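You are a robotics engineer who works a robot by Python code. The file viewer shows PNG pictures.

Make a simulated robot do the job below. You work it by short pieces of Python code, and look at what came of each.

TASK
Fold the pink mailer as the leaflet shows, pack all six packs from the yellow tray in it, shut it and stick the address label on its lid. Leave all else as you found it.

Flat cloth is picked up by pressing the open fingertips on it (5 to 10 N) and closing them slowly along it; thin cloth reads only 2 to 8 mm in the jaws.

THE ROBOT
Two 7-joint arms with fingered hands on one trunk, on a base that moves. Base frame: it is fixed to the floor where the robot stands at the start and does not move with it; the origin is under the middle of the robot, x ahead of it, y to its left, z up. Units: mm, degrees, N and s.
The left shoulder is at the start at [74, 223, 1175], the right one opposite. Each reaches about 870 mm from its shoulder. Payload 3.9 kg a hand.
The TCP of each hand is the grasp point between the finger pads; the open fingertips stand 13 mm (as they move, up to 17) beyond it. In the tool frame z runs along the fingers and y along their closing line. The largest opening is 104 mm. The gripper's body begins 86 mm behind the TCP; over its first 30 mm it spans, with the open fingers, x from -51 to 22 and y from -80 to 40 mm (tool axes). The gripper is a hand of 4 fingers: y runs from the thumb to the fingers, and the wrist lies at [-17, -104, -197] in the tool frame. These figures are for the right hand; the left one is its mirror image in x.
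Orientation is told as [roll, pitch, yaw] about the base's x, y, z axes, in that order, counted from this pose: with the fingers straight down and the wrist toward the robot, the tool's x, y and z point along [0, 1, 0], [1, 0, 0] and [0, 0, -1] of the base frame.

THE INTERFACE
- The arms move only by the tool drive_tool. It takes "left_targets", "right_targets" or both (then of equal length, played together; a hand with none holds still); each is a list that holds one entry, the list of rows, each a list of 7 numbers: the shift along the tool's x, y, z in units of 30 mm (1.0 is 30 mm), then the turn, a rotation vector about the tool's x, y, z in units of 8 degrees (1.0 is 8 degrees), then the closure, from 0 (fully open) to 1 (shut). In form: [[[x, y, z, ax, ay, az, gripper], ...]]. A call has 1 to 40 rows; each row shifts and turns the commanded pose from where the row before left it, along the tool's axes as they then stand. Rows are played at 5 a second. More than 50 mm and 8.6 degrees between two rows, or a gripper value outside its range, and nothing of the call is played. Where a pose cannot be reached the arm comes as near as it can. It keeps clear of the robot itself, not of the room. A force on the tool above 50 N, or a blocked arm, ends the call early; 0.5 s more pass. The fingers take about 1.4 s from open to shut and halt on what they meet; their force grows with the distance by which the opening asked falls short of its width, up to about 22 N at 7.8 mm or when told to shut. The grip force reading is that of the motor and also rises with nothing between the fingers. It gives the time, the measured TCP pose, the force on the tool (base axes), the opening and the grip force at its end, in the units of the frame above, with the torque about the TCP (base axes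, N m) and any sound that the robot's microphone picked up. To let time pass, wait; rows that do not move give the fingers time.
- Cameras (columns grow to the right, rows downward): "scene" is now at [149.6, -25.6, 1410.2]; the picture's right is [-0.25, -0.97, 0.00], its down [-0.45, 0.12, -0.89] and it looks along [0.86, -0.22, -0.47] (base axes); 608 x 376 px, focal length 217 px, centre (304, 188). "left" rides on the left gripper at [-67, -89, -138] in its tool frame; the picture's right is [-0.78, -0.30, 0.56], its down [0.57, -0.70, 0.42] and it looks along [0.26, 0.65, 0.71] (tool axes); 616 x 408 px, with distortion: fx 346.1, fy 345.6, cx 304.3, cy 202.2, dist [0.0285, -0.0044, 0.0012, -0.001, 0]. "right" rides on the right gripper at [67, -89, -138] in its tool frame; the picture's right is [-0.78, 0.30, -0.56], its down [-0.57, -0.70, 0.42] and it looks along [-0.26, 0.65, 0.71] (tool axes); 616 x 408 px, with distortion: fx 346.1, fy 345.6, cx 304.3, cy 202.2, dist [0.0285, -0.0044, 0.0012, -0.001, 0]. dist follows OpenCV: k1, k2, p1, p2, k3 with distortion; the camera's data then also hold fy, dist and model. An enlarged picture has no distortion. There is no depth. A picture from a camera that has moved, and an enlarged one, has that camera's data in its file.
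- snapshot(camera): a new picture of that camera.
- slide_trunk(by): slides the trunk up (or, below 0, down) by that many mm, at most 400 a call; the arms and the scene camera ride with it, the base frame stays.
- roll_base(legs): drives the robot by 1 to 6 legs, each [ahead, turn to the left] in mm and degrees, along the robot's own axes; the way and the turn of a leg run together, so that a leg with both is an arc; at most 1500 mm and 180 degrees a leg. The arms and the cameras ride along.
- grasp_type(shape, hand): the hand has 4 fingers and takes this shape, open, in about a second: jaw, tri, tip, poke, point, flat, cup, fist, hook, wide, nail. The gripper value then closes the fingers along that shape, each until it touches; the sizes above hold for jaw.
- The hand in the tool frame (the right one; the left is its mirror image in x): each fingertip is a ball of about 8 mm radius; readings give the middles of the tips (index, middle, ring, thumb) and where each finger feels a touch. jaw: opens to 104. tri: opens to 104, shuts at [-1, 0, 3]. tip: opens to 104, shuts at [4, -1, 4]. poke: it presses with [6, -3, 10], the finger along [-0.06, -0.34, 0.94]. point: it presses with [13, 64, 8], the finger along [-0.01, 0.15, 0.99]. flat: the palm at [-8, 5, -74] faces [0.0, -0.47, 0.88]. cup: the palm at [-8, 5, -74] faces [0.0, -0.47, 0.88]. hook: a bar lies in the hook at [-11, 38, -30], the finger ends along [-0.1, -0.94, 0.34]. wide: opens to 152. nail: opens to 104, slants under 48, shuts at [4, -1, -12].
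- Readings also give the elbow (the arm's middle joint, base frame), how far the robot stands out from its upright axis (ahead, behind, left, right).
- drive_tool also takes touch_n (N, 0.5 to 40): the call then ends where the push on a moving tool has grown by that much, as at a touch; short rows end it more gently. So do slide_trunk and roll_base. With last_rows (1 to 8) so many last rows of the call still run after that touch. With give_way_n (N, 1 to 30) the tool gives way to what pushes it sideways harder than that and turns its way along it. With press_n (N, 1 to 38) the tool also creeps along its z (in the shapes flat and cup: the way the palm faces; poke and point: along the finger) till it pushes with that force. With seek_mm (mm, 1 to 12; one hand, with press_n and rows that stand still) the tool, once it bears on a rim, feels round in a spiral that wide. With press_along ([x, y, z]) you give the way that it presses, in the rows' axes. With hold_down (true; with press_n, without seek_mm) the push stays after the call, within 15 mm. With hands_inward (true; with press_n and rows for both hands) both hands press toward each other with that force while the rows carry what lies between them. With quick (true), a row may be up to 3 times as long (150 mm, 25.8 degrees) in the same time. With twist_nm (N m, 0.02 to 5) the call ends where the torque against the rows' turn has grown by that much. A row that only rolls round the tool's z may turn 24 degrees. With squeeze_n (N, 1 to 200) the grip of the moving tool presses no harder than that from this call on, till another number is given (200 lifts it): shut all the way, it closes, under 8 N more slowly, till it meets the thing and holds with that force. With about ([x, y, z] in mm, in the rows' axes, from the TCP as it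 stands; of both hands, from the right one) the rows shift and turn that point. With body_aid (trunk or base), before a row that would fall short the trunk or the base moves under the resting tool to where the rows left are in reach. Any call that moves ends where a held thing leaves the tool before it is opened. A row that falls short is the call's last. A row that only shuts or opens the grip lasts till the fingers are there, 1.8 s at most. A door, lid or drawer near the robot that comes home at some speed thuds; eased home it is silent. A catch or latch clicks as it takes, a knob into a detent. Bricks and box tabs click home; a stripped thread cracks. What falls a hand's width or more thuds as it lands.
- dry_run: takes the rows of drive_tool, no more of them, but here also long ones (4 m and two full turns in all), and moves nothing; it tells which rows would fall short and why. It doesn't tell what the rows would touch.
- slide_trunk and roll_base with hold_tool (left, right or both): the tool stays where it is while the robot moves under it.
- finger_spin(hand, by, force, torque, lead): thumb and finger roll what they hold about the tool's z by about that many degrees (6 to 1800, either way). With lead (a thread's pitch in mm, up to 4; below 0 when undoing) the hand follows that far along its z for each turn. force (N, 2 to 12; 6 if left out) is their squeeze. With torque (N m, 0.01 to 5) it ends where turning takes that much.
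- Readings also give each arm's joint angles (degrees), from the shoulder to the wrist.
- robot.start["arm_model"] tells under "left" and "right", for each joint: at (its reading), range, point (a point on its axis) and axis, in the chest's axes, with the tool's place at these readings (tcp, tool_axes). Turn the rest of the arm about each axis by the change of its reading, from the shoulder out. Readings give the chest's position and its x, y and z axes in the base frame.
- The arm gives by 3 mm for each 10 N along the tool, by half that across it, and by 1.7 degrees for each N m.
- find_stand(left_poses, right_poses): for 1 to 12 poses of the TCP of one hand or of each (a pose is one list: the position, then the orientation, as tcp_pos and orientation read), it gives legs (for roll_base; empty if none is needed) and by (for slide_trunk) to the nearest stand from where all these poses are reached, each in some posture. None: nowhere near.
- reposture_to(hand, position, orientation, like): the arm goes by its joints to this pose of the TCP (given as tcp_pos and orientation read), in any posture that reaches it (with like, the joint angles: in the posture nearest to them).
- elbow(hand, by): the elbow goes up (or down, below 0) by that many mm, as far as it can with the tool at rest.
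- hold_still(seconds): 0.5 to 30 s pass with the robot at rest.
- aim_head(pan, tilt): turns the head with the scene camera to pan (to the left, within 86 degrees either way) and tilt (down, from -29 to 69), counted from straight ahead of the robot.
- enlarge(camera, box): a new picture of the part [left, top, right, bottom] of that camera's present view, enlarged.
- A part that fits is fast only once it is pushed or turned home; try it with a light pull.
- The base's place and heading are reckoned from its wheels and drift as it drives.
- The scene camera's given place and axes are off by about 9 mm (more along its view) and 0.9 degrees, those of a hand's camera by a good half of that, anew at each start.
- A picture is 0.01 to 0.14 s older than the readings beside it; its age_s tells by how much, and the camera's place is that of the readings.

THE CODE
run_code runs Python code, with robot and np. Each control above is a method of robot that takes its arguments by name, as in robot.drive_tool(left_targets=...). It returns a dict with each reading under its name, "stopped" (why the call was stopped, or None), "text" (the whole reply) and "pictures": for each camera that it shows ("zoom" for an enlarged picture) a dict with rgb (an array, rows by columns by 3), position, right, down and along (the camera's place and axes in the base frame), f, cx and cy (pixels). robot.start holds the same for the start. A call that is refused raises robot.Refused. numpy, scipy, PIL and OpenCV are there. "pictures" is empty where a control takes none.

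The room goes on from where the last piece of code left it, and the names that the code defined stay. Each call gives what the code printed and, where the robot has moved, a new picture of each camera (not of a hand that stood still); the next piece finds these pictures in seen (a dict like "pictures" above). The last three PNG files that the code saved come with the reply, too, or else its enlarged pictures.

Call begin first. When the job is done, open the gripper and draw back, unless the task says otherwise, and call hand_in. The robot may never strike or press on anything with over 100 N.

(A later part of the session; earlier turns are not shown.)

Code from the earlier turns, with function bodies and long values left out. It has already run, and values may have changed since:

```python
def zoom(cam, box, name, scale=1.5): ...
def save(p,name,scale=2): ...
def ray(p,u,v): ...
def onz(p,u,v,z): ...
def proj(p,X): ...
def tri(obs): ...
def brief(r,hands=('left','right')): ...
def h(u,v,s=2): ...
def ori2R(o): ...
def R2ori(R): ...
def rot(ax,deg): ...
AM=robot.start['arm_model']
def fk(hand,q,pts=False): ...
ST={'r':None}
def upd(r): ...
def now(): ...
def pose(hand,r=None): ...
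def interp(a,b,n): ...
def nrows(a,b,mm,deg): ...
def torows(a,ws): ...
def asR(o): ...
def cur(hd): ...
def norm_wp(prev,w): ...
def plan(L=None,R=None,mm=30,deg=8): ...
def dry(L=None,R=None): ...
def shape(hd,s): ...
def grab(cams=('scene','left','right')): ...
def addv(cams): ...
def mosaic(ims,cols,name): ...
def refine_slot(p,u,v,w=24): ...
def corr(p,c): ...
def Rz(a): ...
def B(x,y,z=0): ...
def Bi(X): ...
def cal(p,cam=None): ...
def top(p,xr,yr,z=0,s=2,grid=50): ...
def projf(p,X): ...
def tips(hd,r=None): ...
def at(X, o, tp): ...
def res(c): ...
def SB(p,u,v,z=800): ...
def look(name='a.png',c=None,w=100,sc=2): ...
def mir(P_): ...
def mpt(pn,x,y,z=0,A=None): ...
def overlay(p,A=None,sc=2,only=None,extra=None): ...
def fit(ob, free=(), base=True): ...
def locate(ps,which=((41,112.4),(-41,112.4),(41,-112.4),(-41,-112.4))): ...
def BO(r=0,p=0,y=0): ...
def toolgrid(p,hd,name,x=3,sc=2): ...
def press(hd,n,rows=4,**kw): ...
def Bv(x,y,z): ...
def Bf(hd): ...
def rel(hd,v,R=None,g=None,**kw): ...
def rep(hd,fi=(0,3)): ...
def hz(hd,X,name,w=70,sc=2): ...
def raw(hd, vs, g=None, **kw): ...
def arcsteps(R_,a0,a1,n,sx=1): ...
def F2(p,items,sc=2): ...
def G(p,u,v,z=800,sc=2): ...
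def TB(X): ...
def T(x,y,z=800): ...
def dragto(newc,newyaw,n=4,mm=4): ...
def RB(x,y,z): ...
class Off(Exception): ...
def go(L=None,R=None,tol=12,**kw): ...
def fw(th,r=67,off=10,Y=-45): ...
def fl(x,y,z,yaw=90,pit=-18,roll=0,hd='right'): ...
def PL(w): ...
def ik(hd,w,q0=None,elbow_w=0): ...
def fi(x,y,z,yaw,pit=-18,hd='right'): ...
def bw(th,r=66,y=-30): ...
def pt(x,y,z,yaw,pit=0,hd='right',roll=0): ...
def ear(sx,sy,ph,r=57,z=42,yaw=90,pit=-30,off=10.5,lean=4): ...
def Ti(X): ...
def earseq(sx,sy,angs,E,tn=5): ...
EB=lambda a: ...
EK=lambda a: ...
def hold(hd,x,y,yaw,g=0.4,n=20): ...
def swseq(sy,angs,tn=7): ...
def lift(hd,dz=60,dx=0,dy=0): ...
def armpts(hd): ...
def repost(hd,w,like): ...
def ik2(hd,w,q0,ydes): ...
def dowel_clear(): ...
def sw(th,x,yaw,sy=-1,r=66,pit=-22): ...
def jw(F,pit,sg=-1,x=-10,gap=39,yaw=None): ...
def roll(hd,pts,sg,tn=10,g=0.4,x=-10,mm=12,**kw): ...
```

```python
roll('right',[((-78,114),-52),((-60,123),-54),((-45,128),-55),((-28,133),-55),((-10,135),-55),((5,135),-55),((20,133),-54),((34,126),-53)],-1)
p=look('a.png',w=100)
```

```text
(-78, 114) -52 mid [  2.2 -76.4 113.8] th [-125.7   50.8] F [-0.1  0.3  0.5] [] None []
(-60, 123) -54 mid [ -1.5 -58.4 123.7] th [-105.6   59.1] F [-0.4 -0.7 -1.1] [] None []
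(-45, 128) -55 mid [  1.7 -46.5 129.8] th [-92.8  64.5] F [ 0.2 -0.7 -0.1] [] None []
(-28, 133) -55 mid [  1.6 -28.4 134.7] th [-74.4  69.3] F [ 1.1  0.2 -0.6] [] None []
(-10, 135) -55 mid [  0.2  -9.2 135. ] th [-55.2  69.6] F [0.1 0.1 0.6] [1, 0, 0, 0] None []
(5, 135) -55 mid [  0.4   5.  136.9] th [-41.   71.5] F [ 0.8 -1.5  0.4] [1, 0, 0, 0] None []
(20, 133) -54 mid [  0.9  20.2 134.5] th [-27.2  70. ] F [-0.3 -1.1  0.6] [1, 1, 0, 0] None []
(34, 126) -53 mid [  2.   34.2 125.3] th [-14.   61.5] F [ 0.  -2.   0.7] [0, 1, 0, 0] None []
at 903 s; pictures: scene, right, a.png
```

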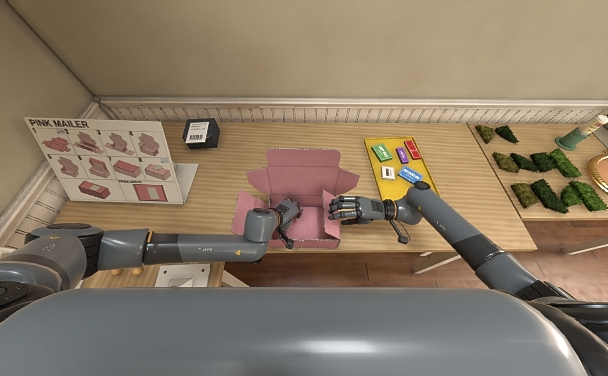

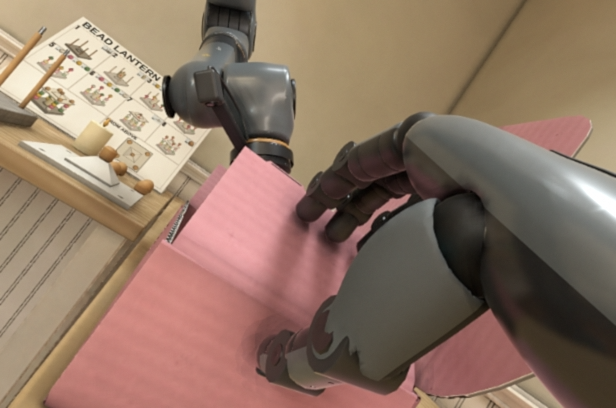

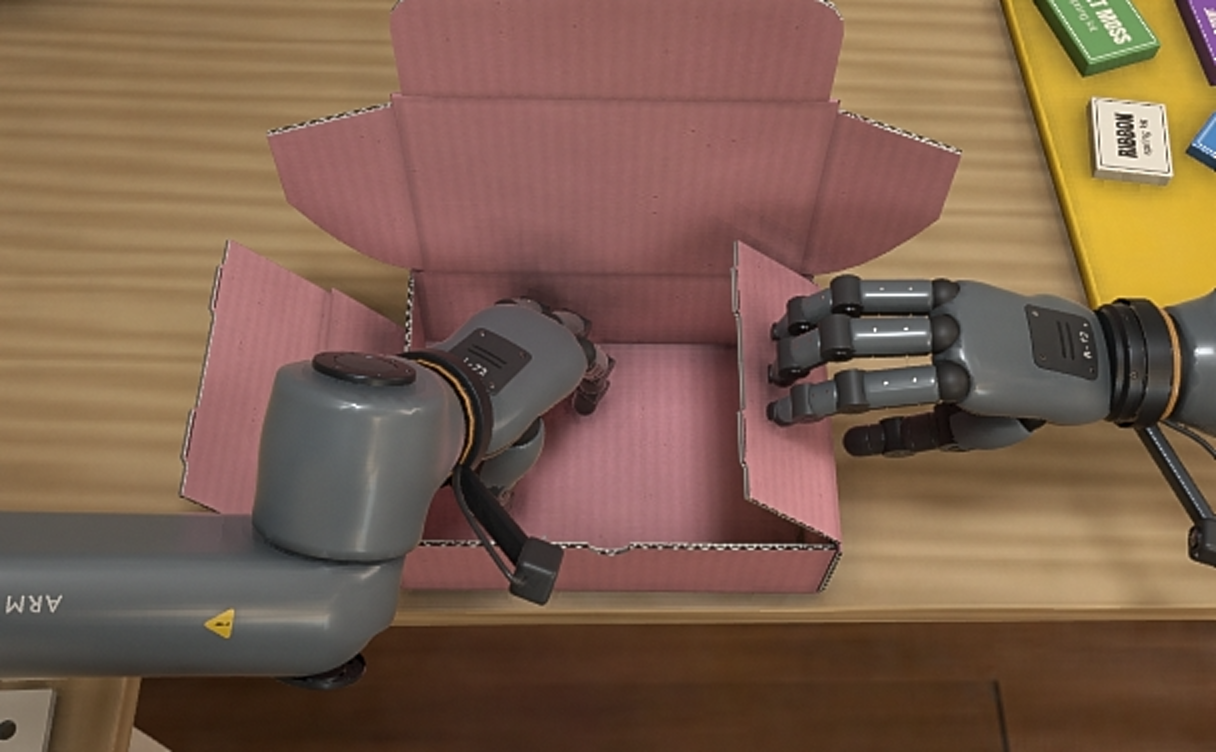

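```python
roll('right',[((45,116),-46),((53,104),-38),((56,97),-34)],-1)
z=look('a.png',c=B(-50,-90,70),w=35)
```

```text
(45, 116) -46 mid [ -0.2  44.6 117.9] th [-11.2  60.6] F [ 0.2 -1.7  1.4] [0, 1, 0, 0] None []
(53, 104) -38 mid [  1.1  55.1 102.9] th [-9.  54.2] F [-0.4 -0.5  1.3] [0, 1, 0, 0] None []
(56, 97) -34 mid [ 1.5 57.4 98.1] th [-10.1  54.4] F [0.2 0.  1.5] [0, 1, 0, 0] None []
at 906 s; pictures: scene, right, a.png
```

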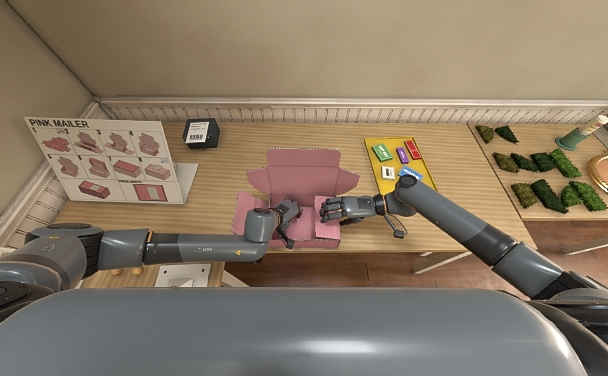

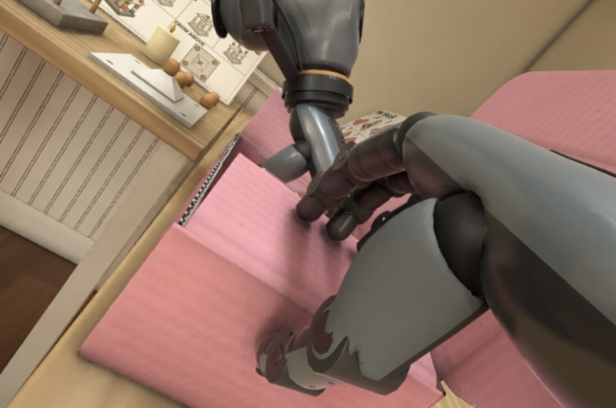

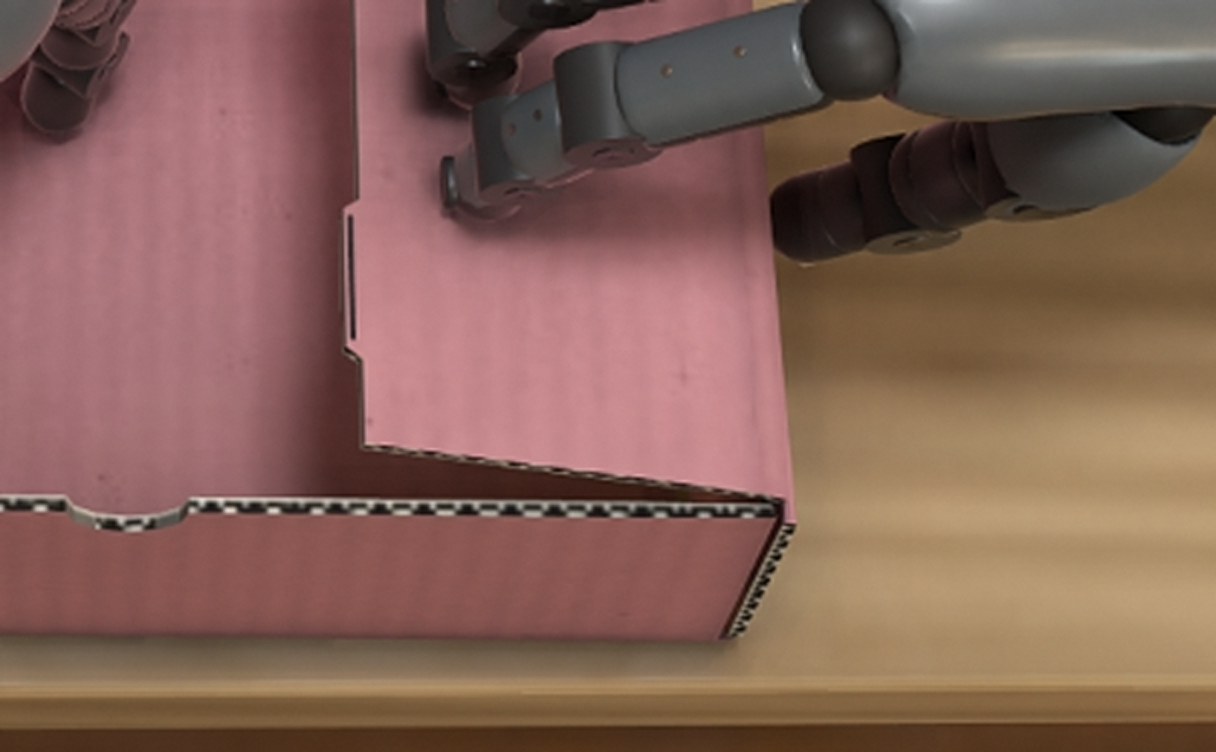

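```python
roll('right',[((58,88),-29),((59,78),-25),((58,67),-21),((56,56),-17),((52,45),-14)],-1,tn=7)
z=look('a.png',c=B(-20,-90,60),w=50)
```

```text
(58, 88) -29 mid [ 0.6 57.7 88.6] th [-10.8  50.5] F [1.1 1.1 2.5] [0, 1, 0, 0] None []
(59, 78) -25 mid [ 2.9 56.2 77.8] th [-14.2  45. ] F [0.6 0.5 2.5] [0, 1, 0, 0] None []
(58, 67) -21 mid [ 0.8 56.8 66.2] th [-15.8  38.4] F [ 0.9 -0.5  2.6] [0, 1, 0, 0] None []
(56, 56) -17 mid [ 0.6 57.3 56.8] th [-18.2  34.2] F [-0.5 -0.4  3.3] [1, 1, 0, 0] None []
(52, 45) -14 mid [ 0.8 51.8 44. ] th [-24.6  25. ] F [-0.8  1.1  2.6] [1, 1, 0, 0] None []
at 910 s; pictures: scene, right, a.png
```

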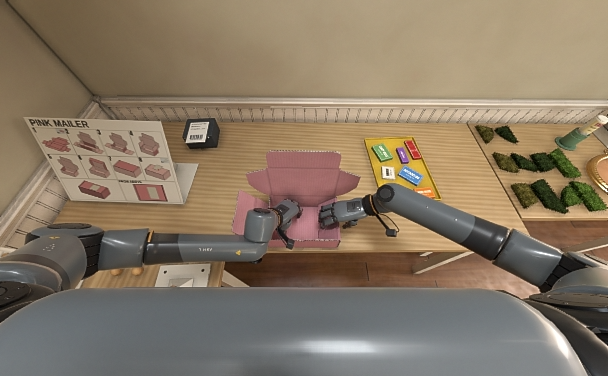

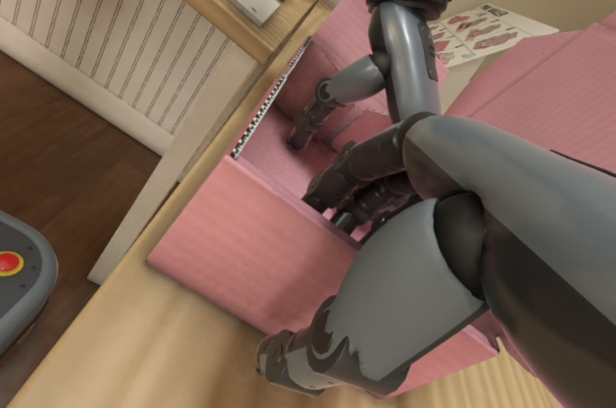

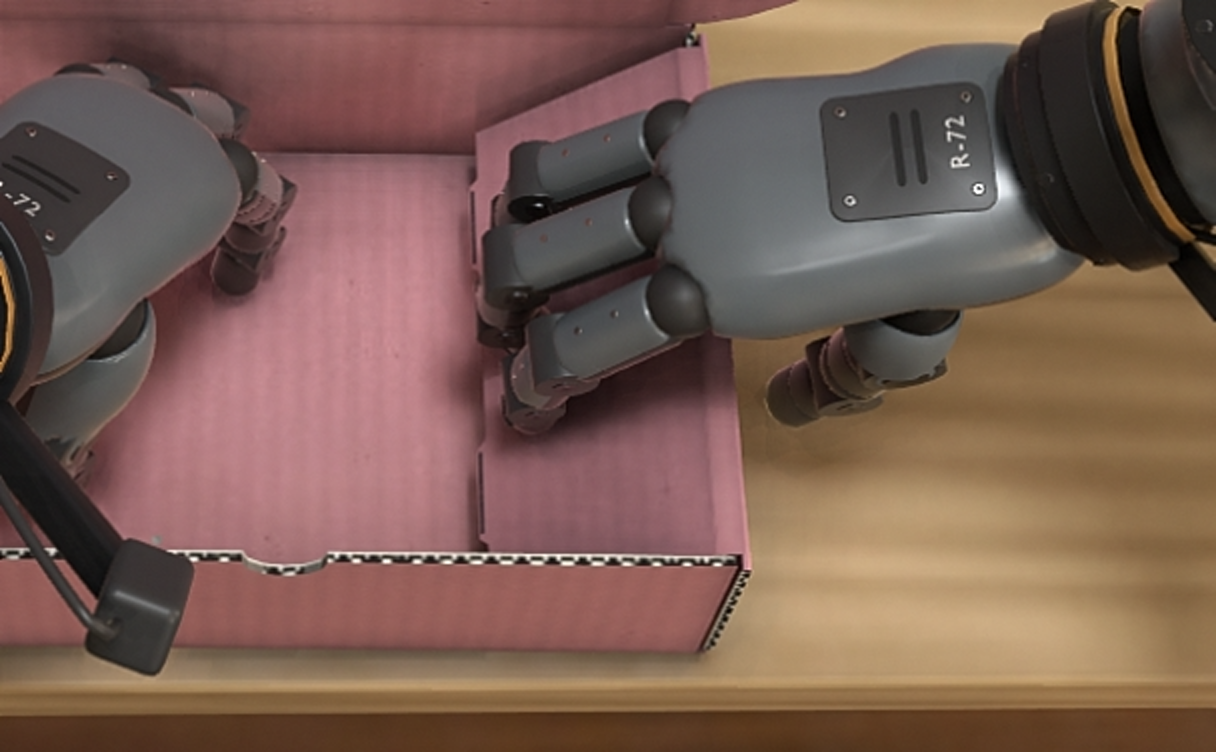

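```python
def roll2(hd,pts,sg,tn=10,x=-10,mm=10,**kw):
    for F,pit,g in pts:
        gap=np.interp(g,[0,.3,.4,.55,1],[60,44,39.5,31.5,8.5])
        go(**{hd[0].upper():[(*jw(F,pit,sg,x=x,gap=gap),g)]},touch_n=tn,mm=mm,quiet=True,pad=1,**kw)
        t=[Bi(v) for v in tips(hd)]
        print(F,pit,g,'mid',np.round([t[1][0],119-sg*t[1][1],t[1][2]],1),'th',np.round([119-sg*t[3][1],t[3][2]],1),'F',np.round(Bf(hd),1),[int(v is not None) for v in (ST['r'].get(hd+'_touch') or [])],ST['r'][hd+'_width'],ST['r'][hd+'_finger_force'],ST['r']['stopped'],[l for l in ST['r']['text'].split('\n') if 'sound' in l.lower() or 'heard' in l.lower() or 'click' in l.lower()])
        if ST['r']['stopped']: break
roll2('right',[((50,43),-11,0.53),((42,34),-6,0.64),((32,28),-2,0.75)],-1)
z=look('a.png',c=B(-20,-90,60),w=50)
hz('left',B(0,-110,10),'b.png',w=110)
```

```text
(50, 43) -11 0.53 mid [ 1.8 55.1 45.3] th [-13.7  33.5] F [0.5 2.3 1.5] [1, 1, 1, 0] 53.9 5.3 None []
(42, 34) -6 0.64 mid [ 1.5 44.3 32.7] th [-7.6 28.2] F [0.8 1.  0. ] [1, 1, 0, 1] 38.6 5.0 None []
(32, 28) -2 0.75 mid [ 0.4 32.1 29.2] th [-6.5 29.1] F [ 0.1 -0.9  1.2] [1, 1, 0, 1] 28.0 12.3 None []
at 913 s; pictures: scene, right, a.png, b.png
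```

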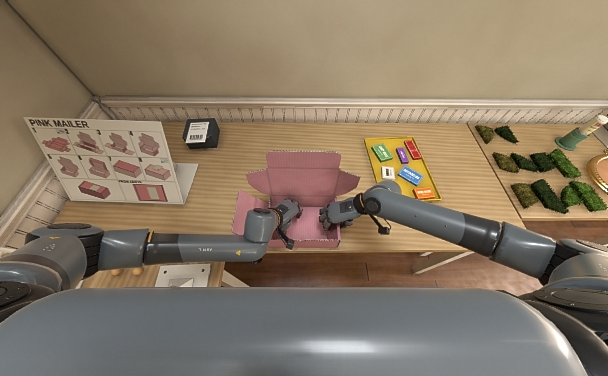

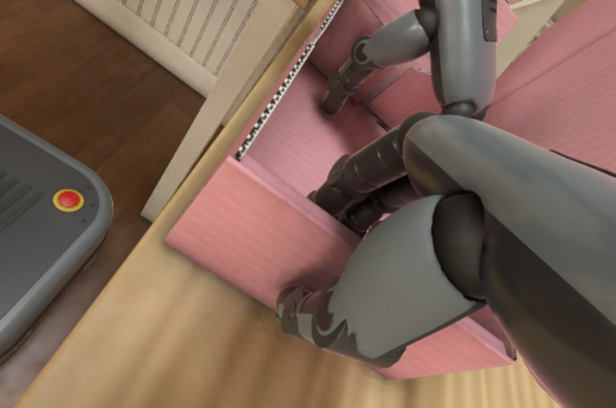

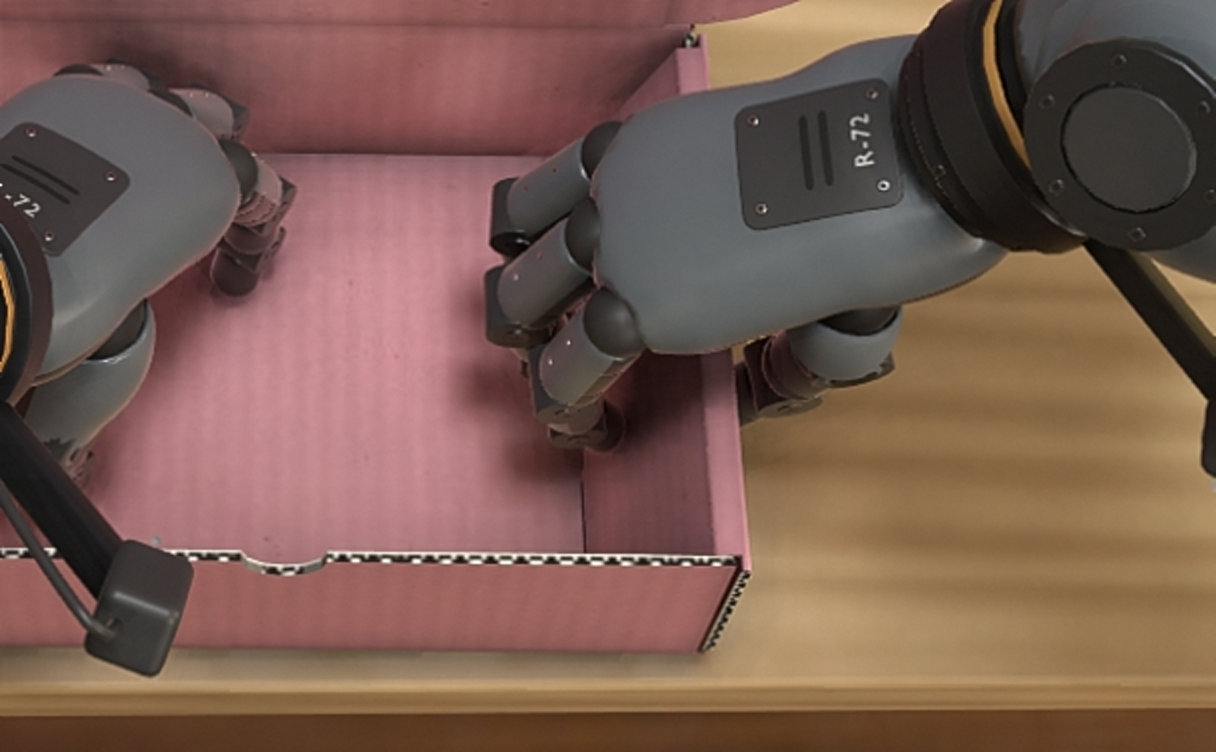

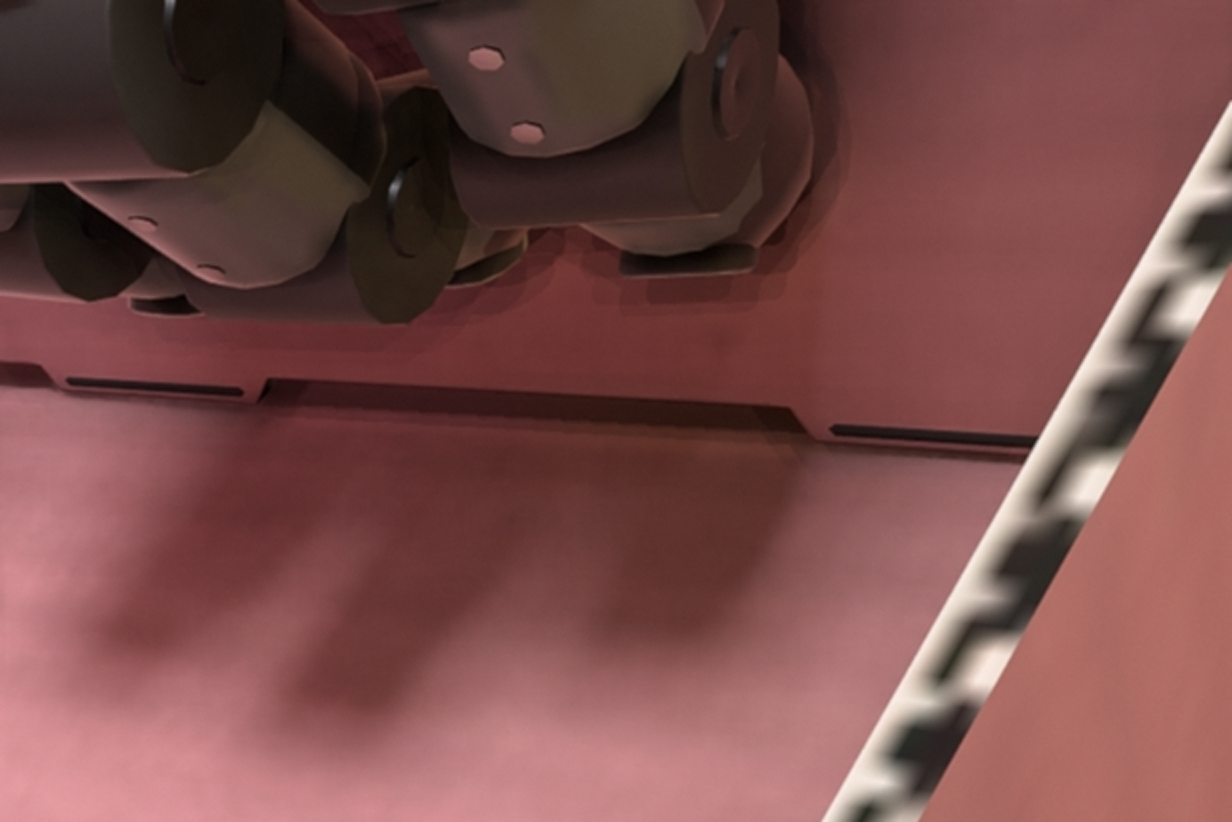

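```python
roll2('right',[((26,26),0,0.83),((21,25),0,0.92),((17,25),0,1.0)],-1)
print(ST['r']['text'])
z=look('a.png',c=B(-20,-90,60),w=50)
hz('left',B(0,-110,10),'b.png',w=110)
```

```text
(26, 26) 0 0.83 mid [ 0.2 30.3 29.1] th [-6.1 29.6] F [-1.8 -0.   5.2] [1, 1, 0, 1] 24.6 18.8 None []
  off right [-0.5  2.3  2.1] 0.5
(21, 25) 0 0.92 mid [-0.1 30.8 27.7] th [-4.4 29.5] F [-4.  -1.2  9.9] [1, 1, 1, 1] 23.9 21.9 None []
(17, 25) 0 1.0 mid [ 0.1 30.7 27.4] th [-4.4 29.4] F [-5.1 -0.4 14.5] [1, 1, 1, 1] 23.9 21.8 None []
time: 915.1
left_tcp_pos: [967.1, 201.6, 815.8]
left_orientation: [-0.3, -0.5, -36.8]
left_ft_force: [1.7, -0.8, 20.4]
left_still pressing with: 20
left_torque: [0.17, 0.28, 0.02]
left_width: 60.1
left_finger_force: 0.2
left_shape: jaw
left_fingertips: [[-9.8, 36.7, 4.4], [11.6, 39.0, 2.5], [32.5, 39.1, -0.1], [1.1, -41.0, 2.4]]
left_touch: [[-15.5, 39.6, 11.3], [13.5, 38.2, 12.1], -, [-2.8, -46.3, 12.1]]
left_joint angles: [29.0, 44.3, -87.6, 104.8, -7.7, -45.4, 75.8]
left_elbow: [819.8, 585.5, 1149.0]
right_tcp_pos: [931.1, 53.4, 832.9]
right_orientation: [0.0, -0.1, 83.4]
right_ft_force: [-5.1, 0.2, 14.5]
right_torque: [0.16, 0.02, 0.07]
right_width: 23.9
right_finger_force: 21.8
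right_shape: jaw
right_fingertips: [[8.7, 20.1, 2.7], [-10.8, 20.0, 3.5], [-30.9, 20.2, 0.4], [-0.5, -15.1, 1.5]]
right_touch: [[8.9, 14.3, 5.6], [-10.3, 15.3, 4.8], [-31.2, 14.3, 1.6], [0.5, -9.1, 1.9]]
right_joint angles: [20.5, 57.9, -60.7, 111.6, 75.7, -42.3, -49.4]
right_elbow: [688.1, -243.3, 1186.5]
right joints allow a turn about the tool's z of: [120.0, -220.0]
trunk travel left (down, up): [-794.0, 146.0]
robot x, y, heading: [564.0, 221.4, -6.3]
stands out: [480.0, 236.0, 462.0, 521.0]
chest position: [560.6, 222.1, 1340.6]
chest axes: [[0.9936, -0.113, 0.0037], [0.113, 0.9936, -0.0003], [-0.0036, 0.0007, 1.0]]
head pan, tilt: [0.0, 58.1]
at 915 s; pictures: scene, right, a.png, b.png
```

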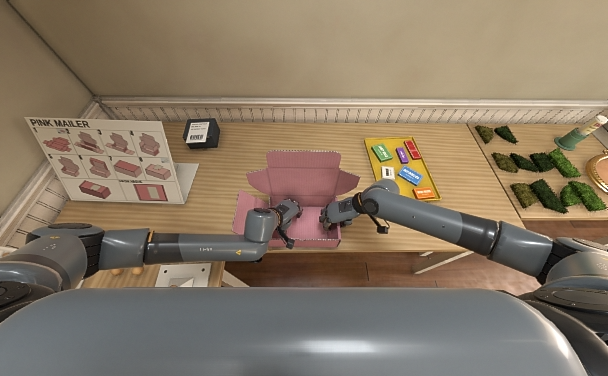

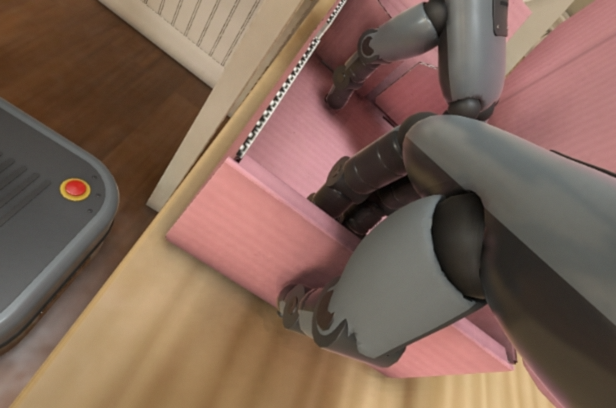

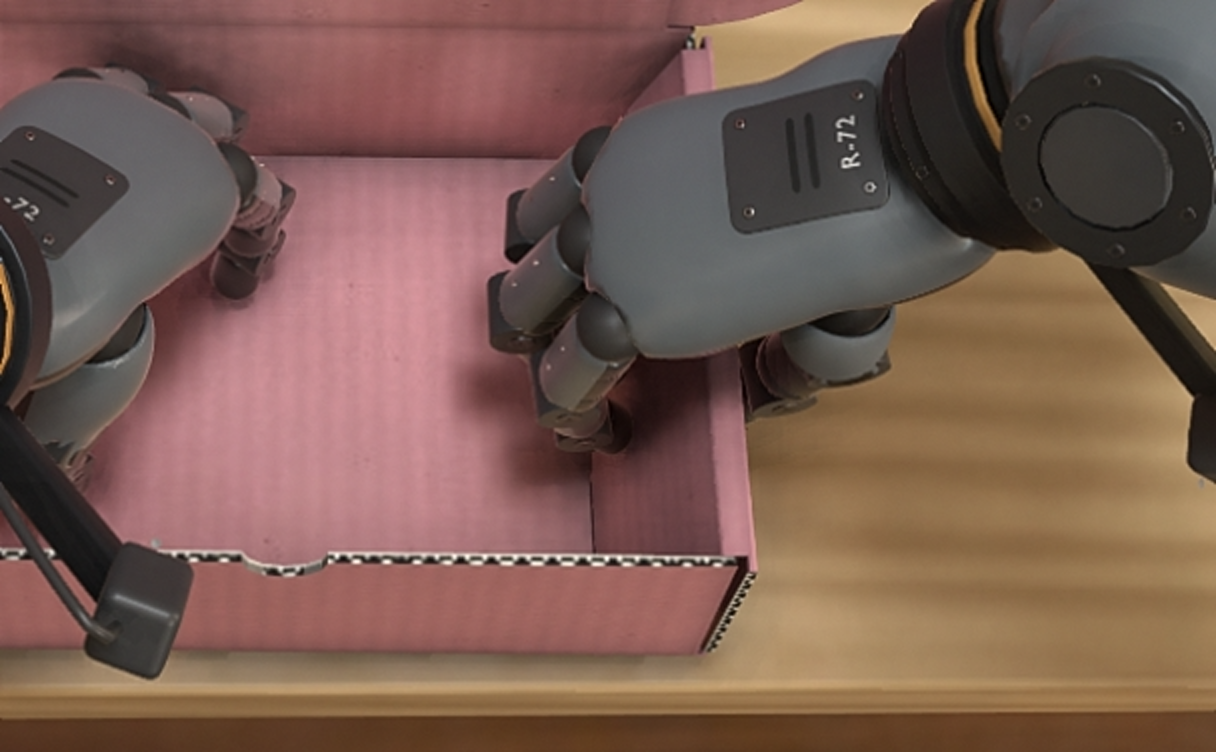

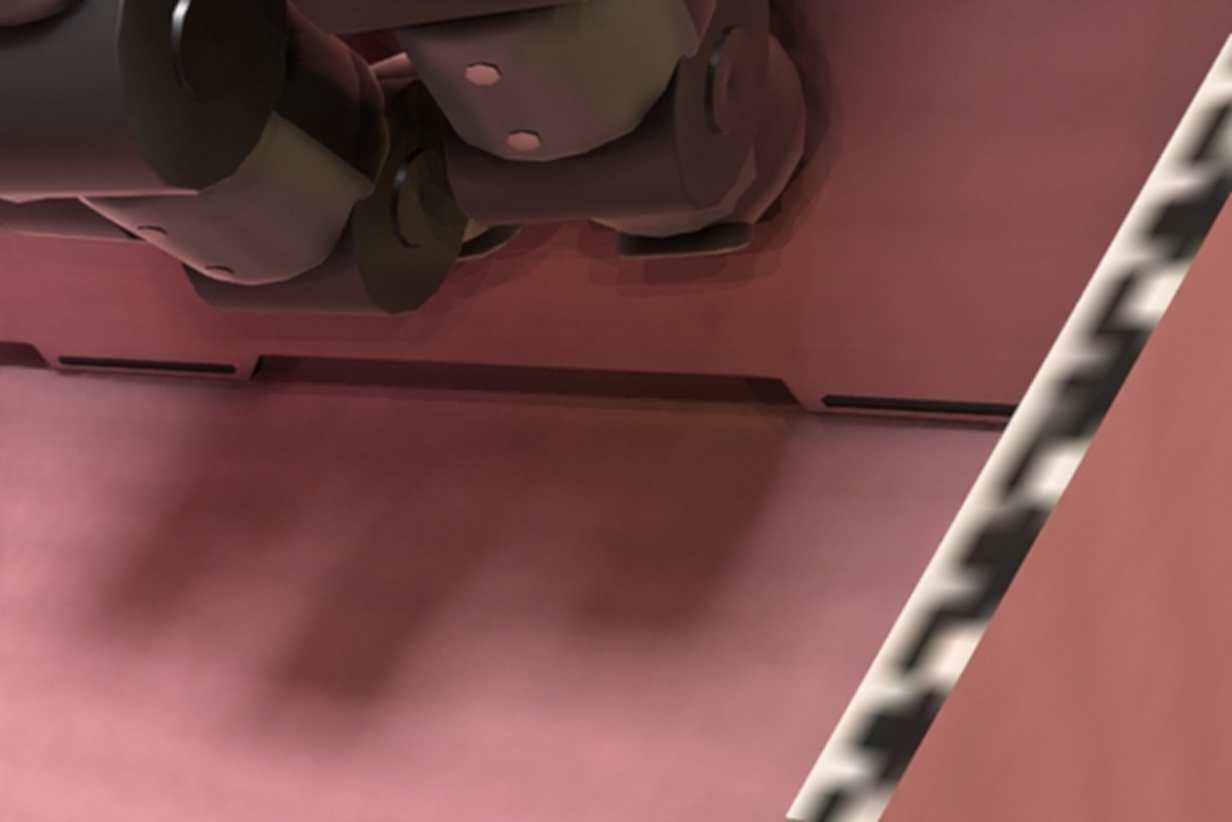

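```python
def snd(): return [l for l in ST['r']['text'].split('\n') if 'sound' in l.lower() or 'heard' in l.lower() or 'click' in l.lower()]
def st(hd,sg):
    t=[Bi(v) for v in tips(hd)]
    print('tcp',np.round(Bi(pose(hd)[0]),1),'mid',np.round([t[1][0],119-sg*t[1][1],t[1][2]],1),'th',np.round([119-sg*t[3][1],t[3][2]],1),'F',np.round(Bf(hd),1),ST['r'][hd+'_width'],ST['r'][hd+'_finger_force'],ST['r']['stopped'],snd())
for i in range(4):
    raw('right',[(0,0,1.5),(0,0,0),(0,0,0)]); st('right',-1)
hz('left',B(0,-110,10),'b.png',w=110)
```

```text
tcp [ -10.5 -108.4   30.9] mid [ 0.2 30.6 27.4] th [-4.5 29.4] F [-5.9  0.4 12.8] 24.0 22.5 None []
tcp [ -10.6 -108.5   31.1] mid [ 0.1 30.5 27.6] th [-4.6 29.6] F [-6.2  0.2  9.2] 23.8 21.8 None []
tcp [ -10.6 -108.8   31.3] mid [ 0.1 30.2 27.9] th [-4.9 29.7] F [-4.6  2.4  5. ] 23.7 21.8 None []
tcp [ -10.3 -110.6   32.1] mid [ 0.4 28.5 28.7] th [-5.4 30.9] F [-3.4  2.1  1.6] 23.2 22.2 None []
at 918 s; pictures: scene, b.png
```

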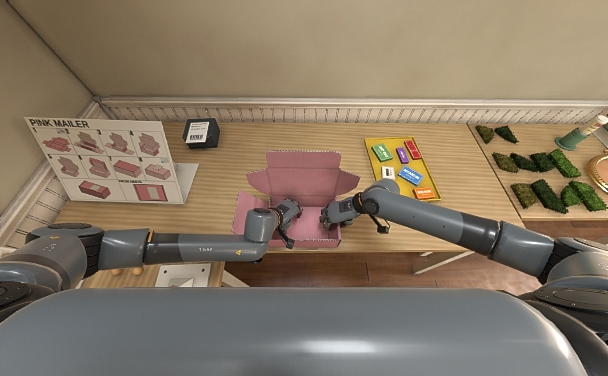

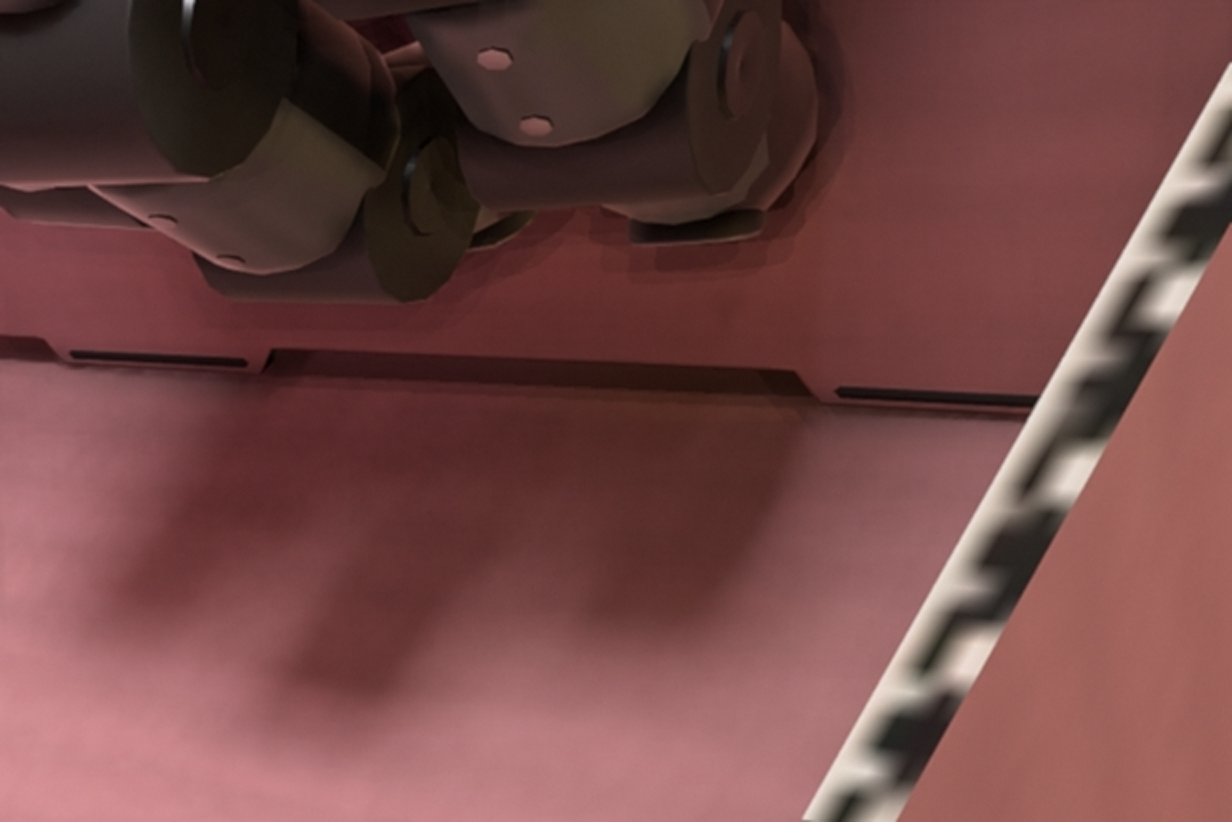

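```python
z=look('a.png',c=B(-70,-115,50),w=20)
hz('right',B(-75,-117,70),'b.png',w=50)
hz('right',B(75,-117,40),'c.png',w=70)
```

```text
at 918 s; pictures: a.png, b.png, c.png
```

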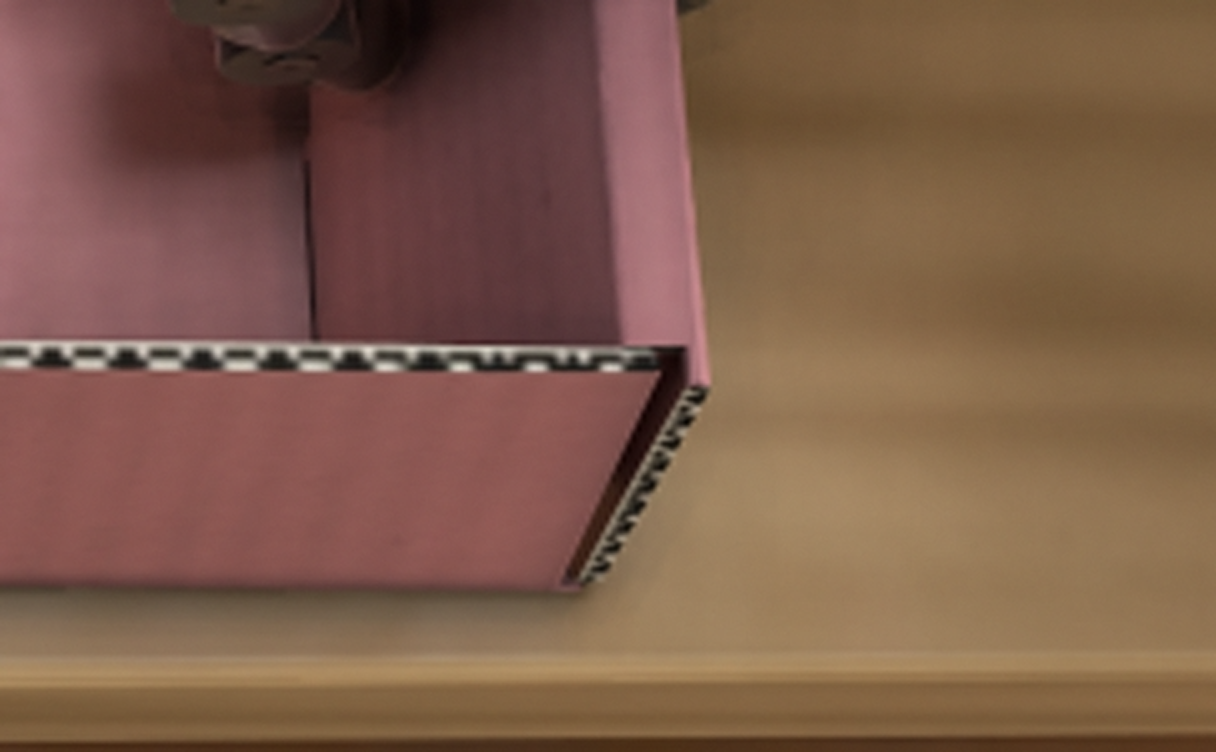

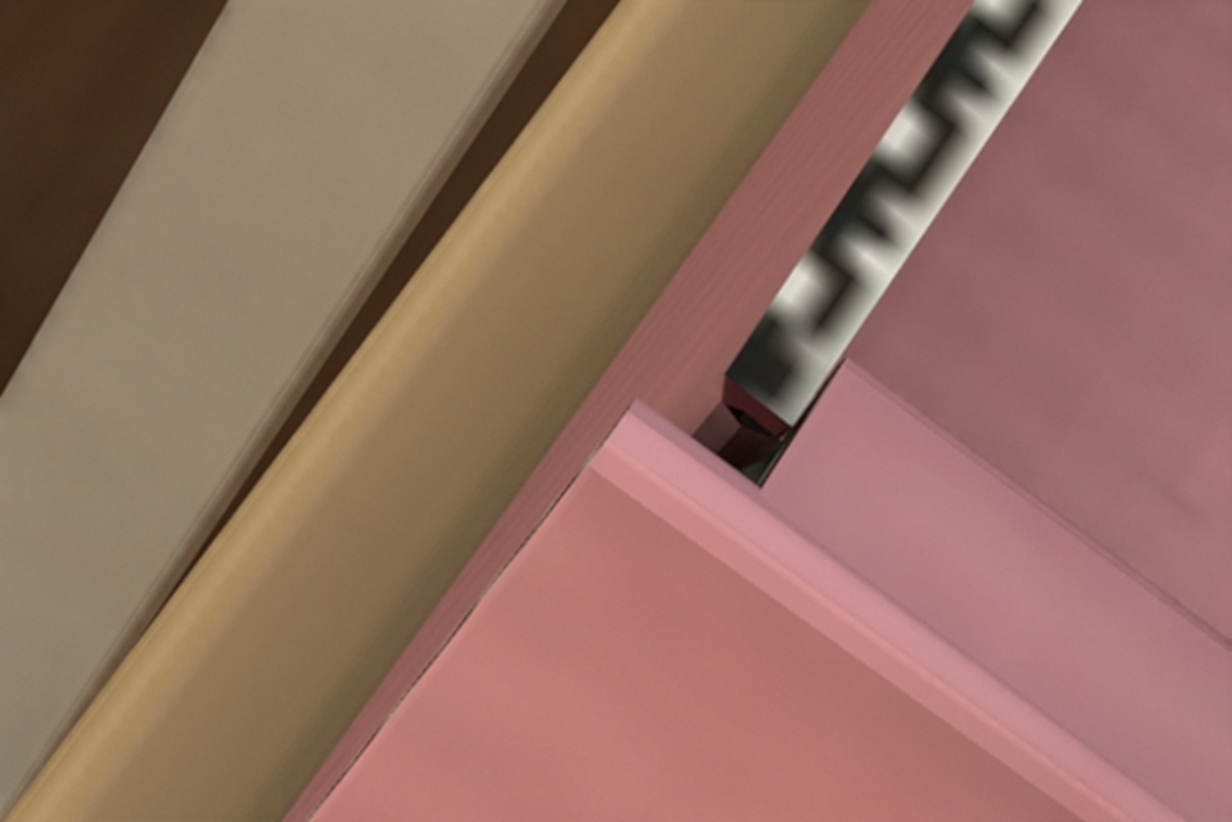

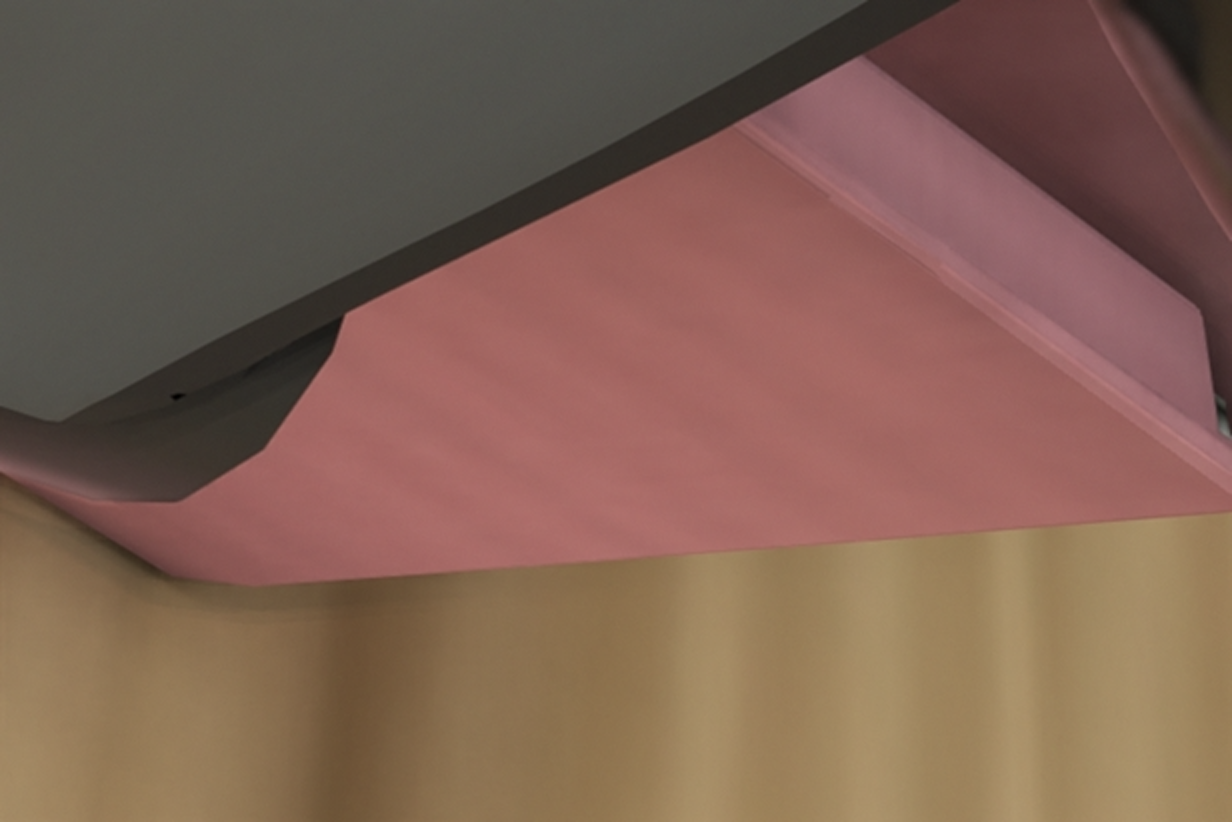

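```python
zl=hz('left',B(0,-110,10),'b.png',w=110)
print(type(zl))
for uv in [(820,403),(262,373),(55,362)]: print(Bi(G(zl,*uv,z=802)))
for i in range(3):
    raw('right',[(0.7,0,1.2),(0,0,0),(0,0,0)]); st('right',-1)
zl=hz('left',B(0,-110,10),'b.png',w=110)
```

```text
<class 'dict'>
[-25.1 -89.3   0. ]
[ 30.4 -89.3   0. ]
[ 58.3 -89.2   0. ]
tcp [  -9.4 -113.    30.7] mid [ 1.3 26.1 27.2] th [-7.  29.7] F [-3.8  1.4  0. ] 21.6 22.0 None []
tcp [  -8.8 -113.4   30.8] mid [ 1.9 24.3 27.5] th [-7.4 29.8] F [-3.5  0.4  0.3] 21.3 21.7 None []
tcp [  -8.  -113.2   32.7] mid [ 2.8 24.4 29.3] th [-5.9 31.4] F [-1.9 -1.3 -4.6] 20.8 22.0 None []
at 920 s; pictures: scene, b.png
```

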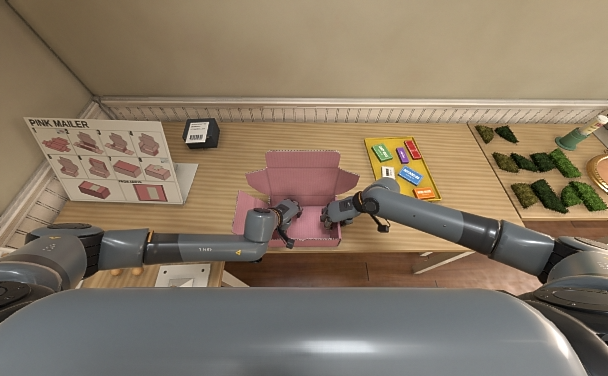

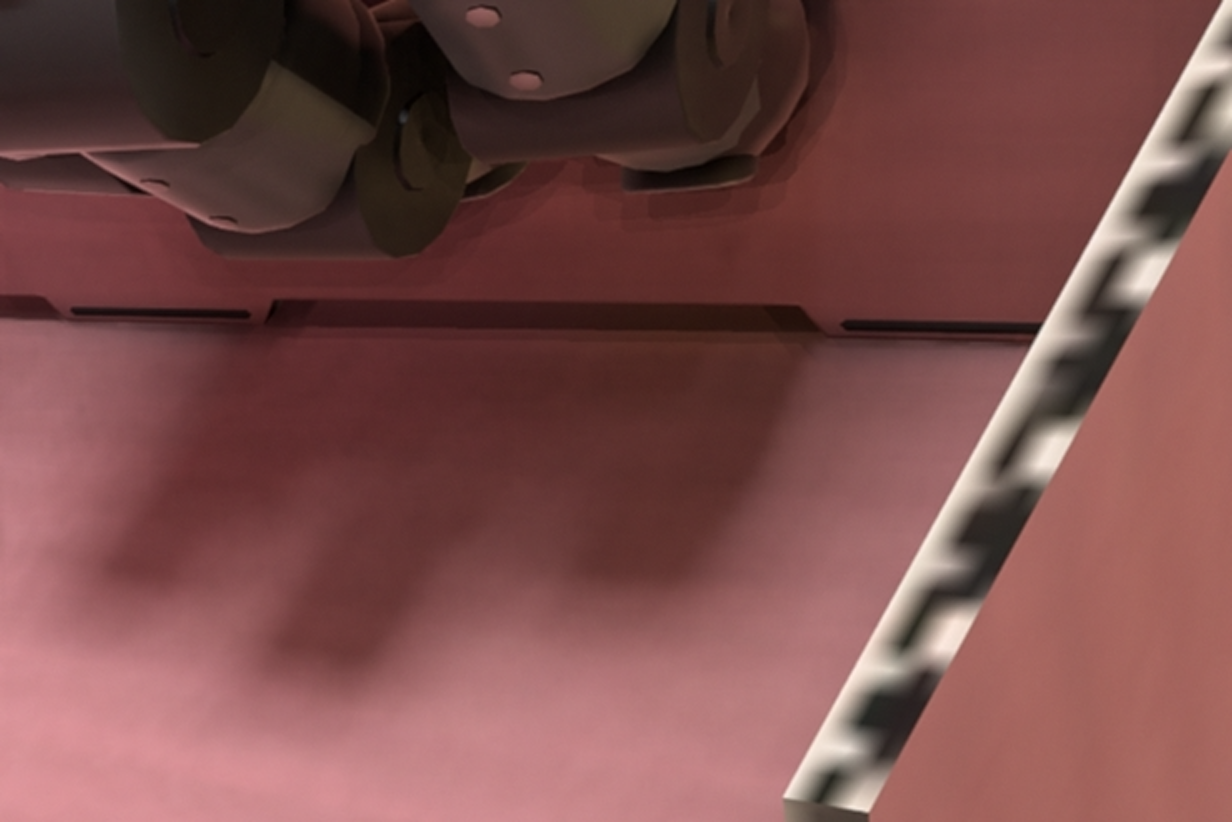

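```python
def trow(hd,rows,**kw):
    r=upd(robot.drive_tool(**{hd+'_targets':[rows]},**kw)); return r
for i in range(4):
    trow('right',[[0,0,0,-2.5/8,0,0,1],[0,0,0,0,0,0,1],[0,0,0,0,0,0,1]],about=[0,-9,2]); st('right',-1)
    if snd(): break
zl=hz('left',B(0,-110,10),'b.png',w=110)
```

```text
tcp [  -6.7 -113.5   33.6] mid [ 4.8 22.5 31.1] th [-6.  31.9] F [-2.1 -2.5 -4. ] 17.6 22.1 None []
tcp [  -6.8 -113.8   33.7] mid [ 4.7 22.3 31.9] th [-5.9 32.3] F [-1.3 -3.5 -3.6] 17.0 21.8 None []
tcp [  -4.9 -113.6   33.7] mid [ 7.2 21.6 33.2] th [-5.4 30.7] F [-1.4 -2.9 -3.3] 14.8 22.1 None []
tcp [  -5.7 -115.5   32.9] mid [ 4.9 18.6 31.9] th [-6.2 29.7] F [-2.2 -3.6 -3.1] 14.1 22.2 None []
at 923 s; pictures: scene, right, b.png
```

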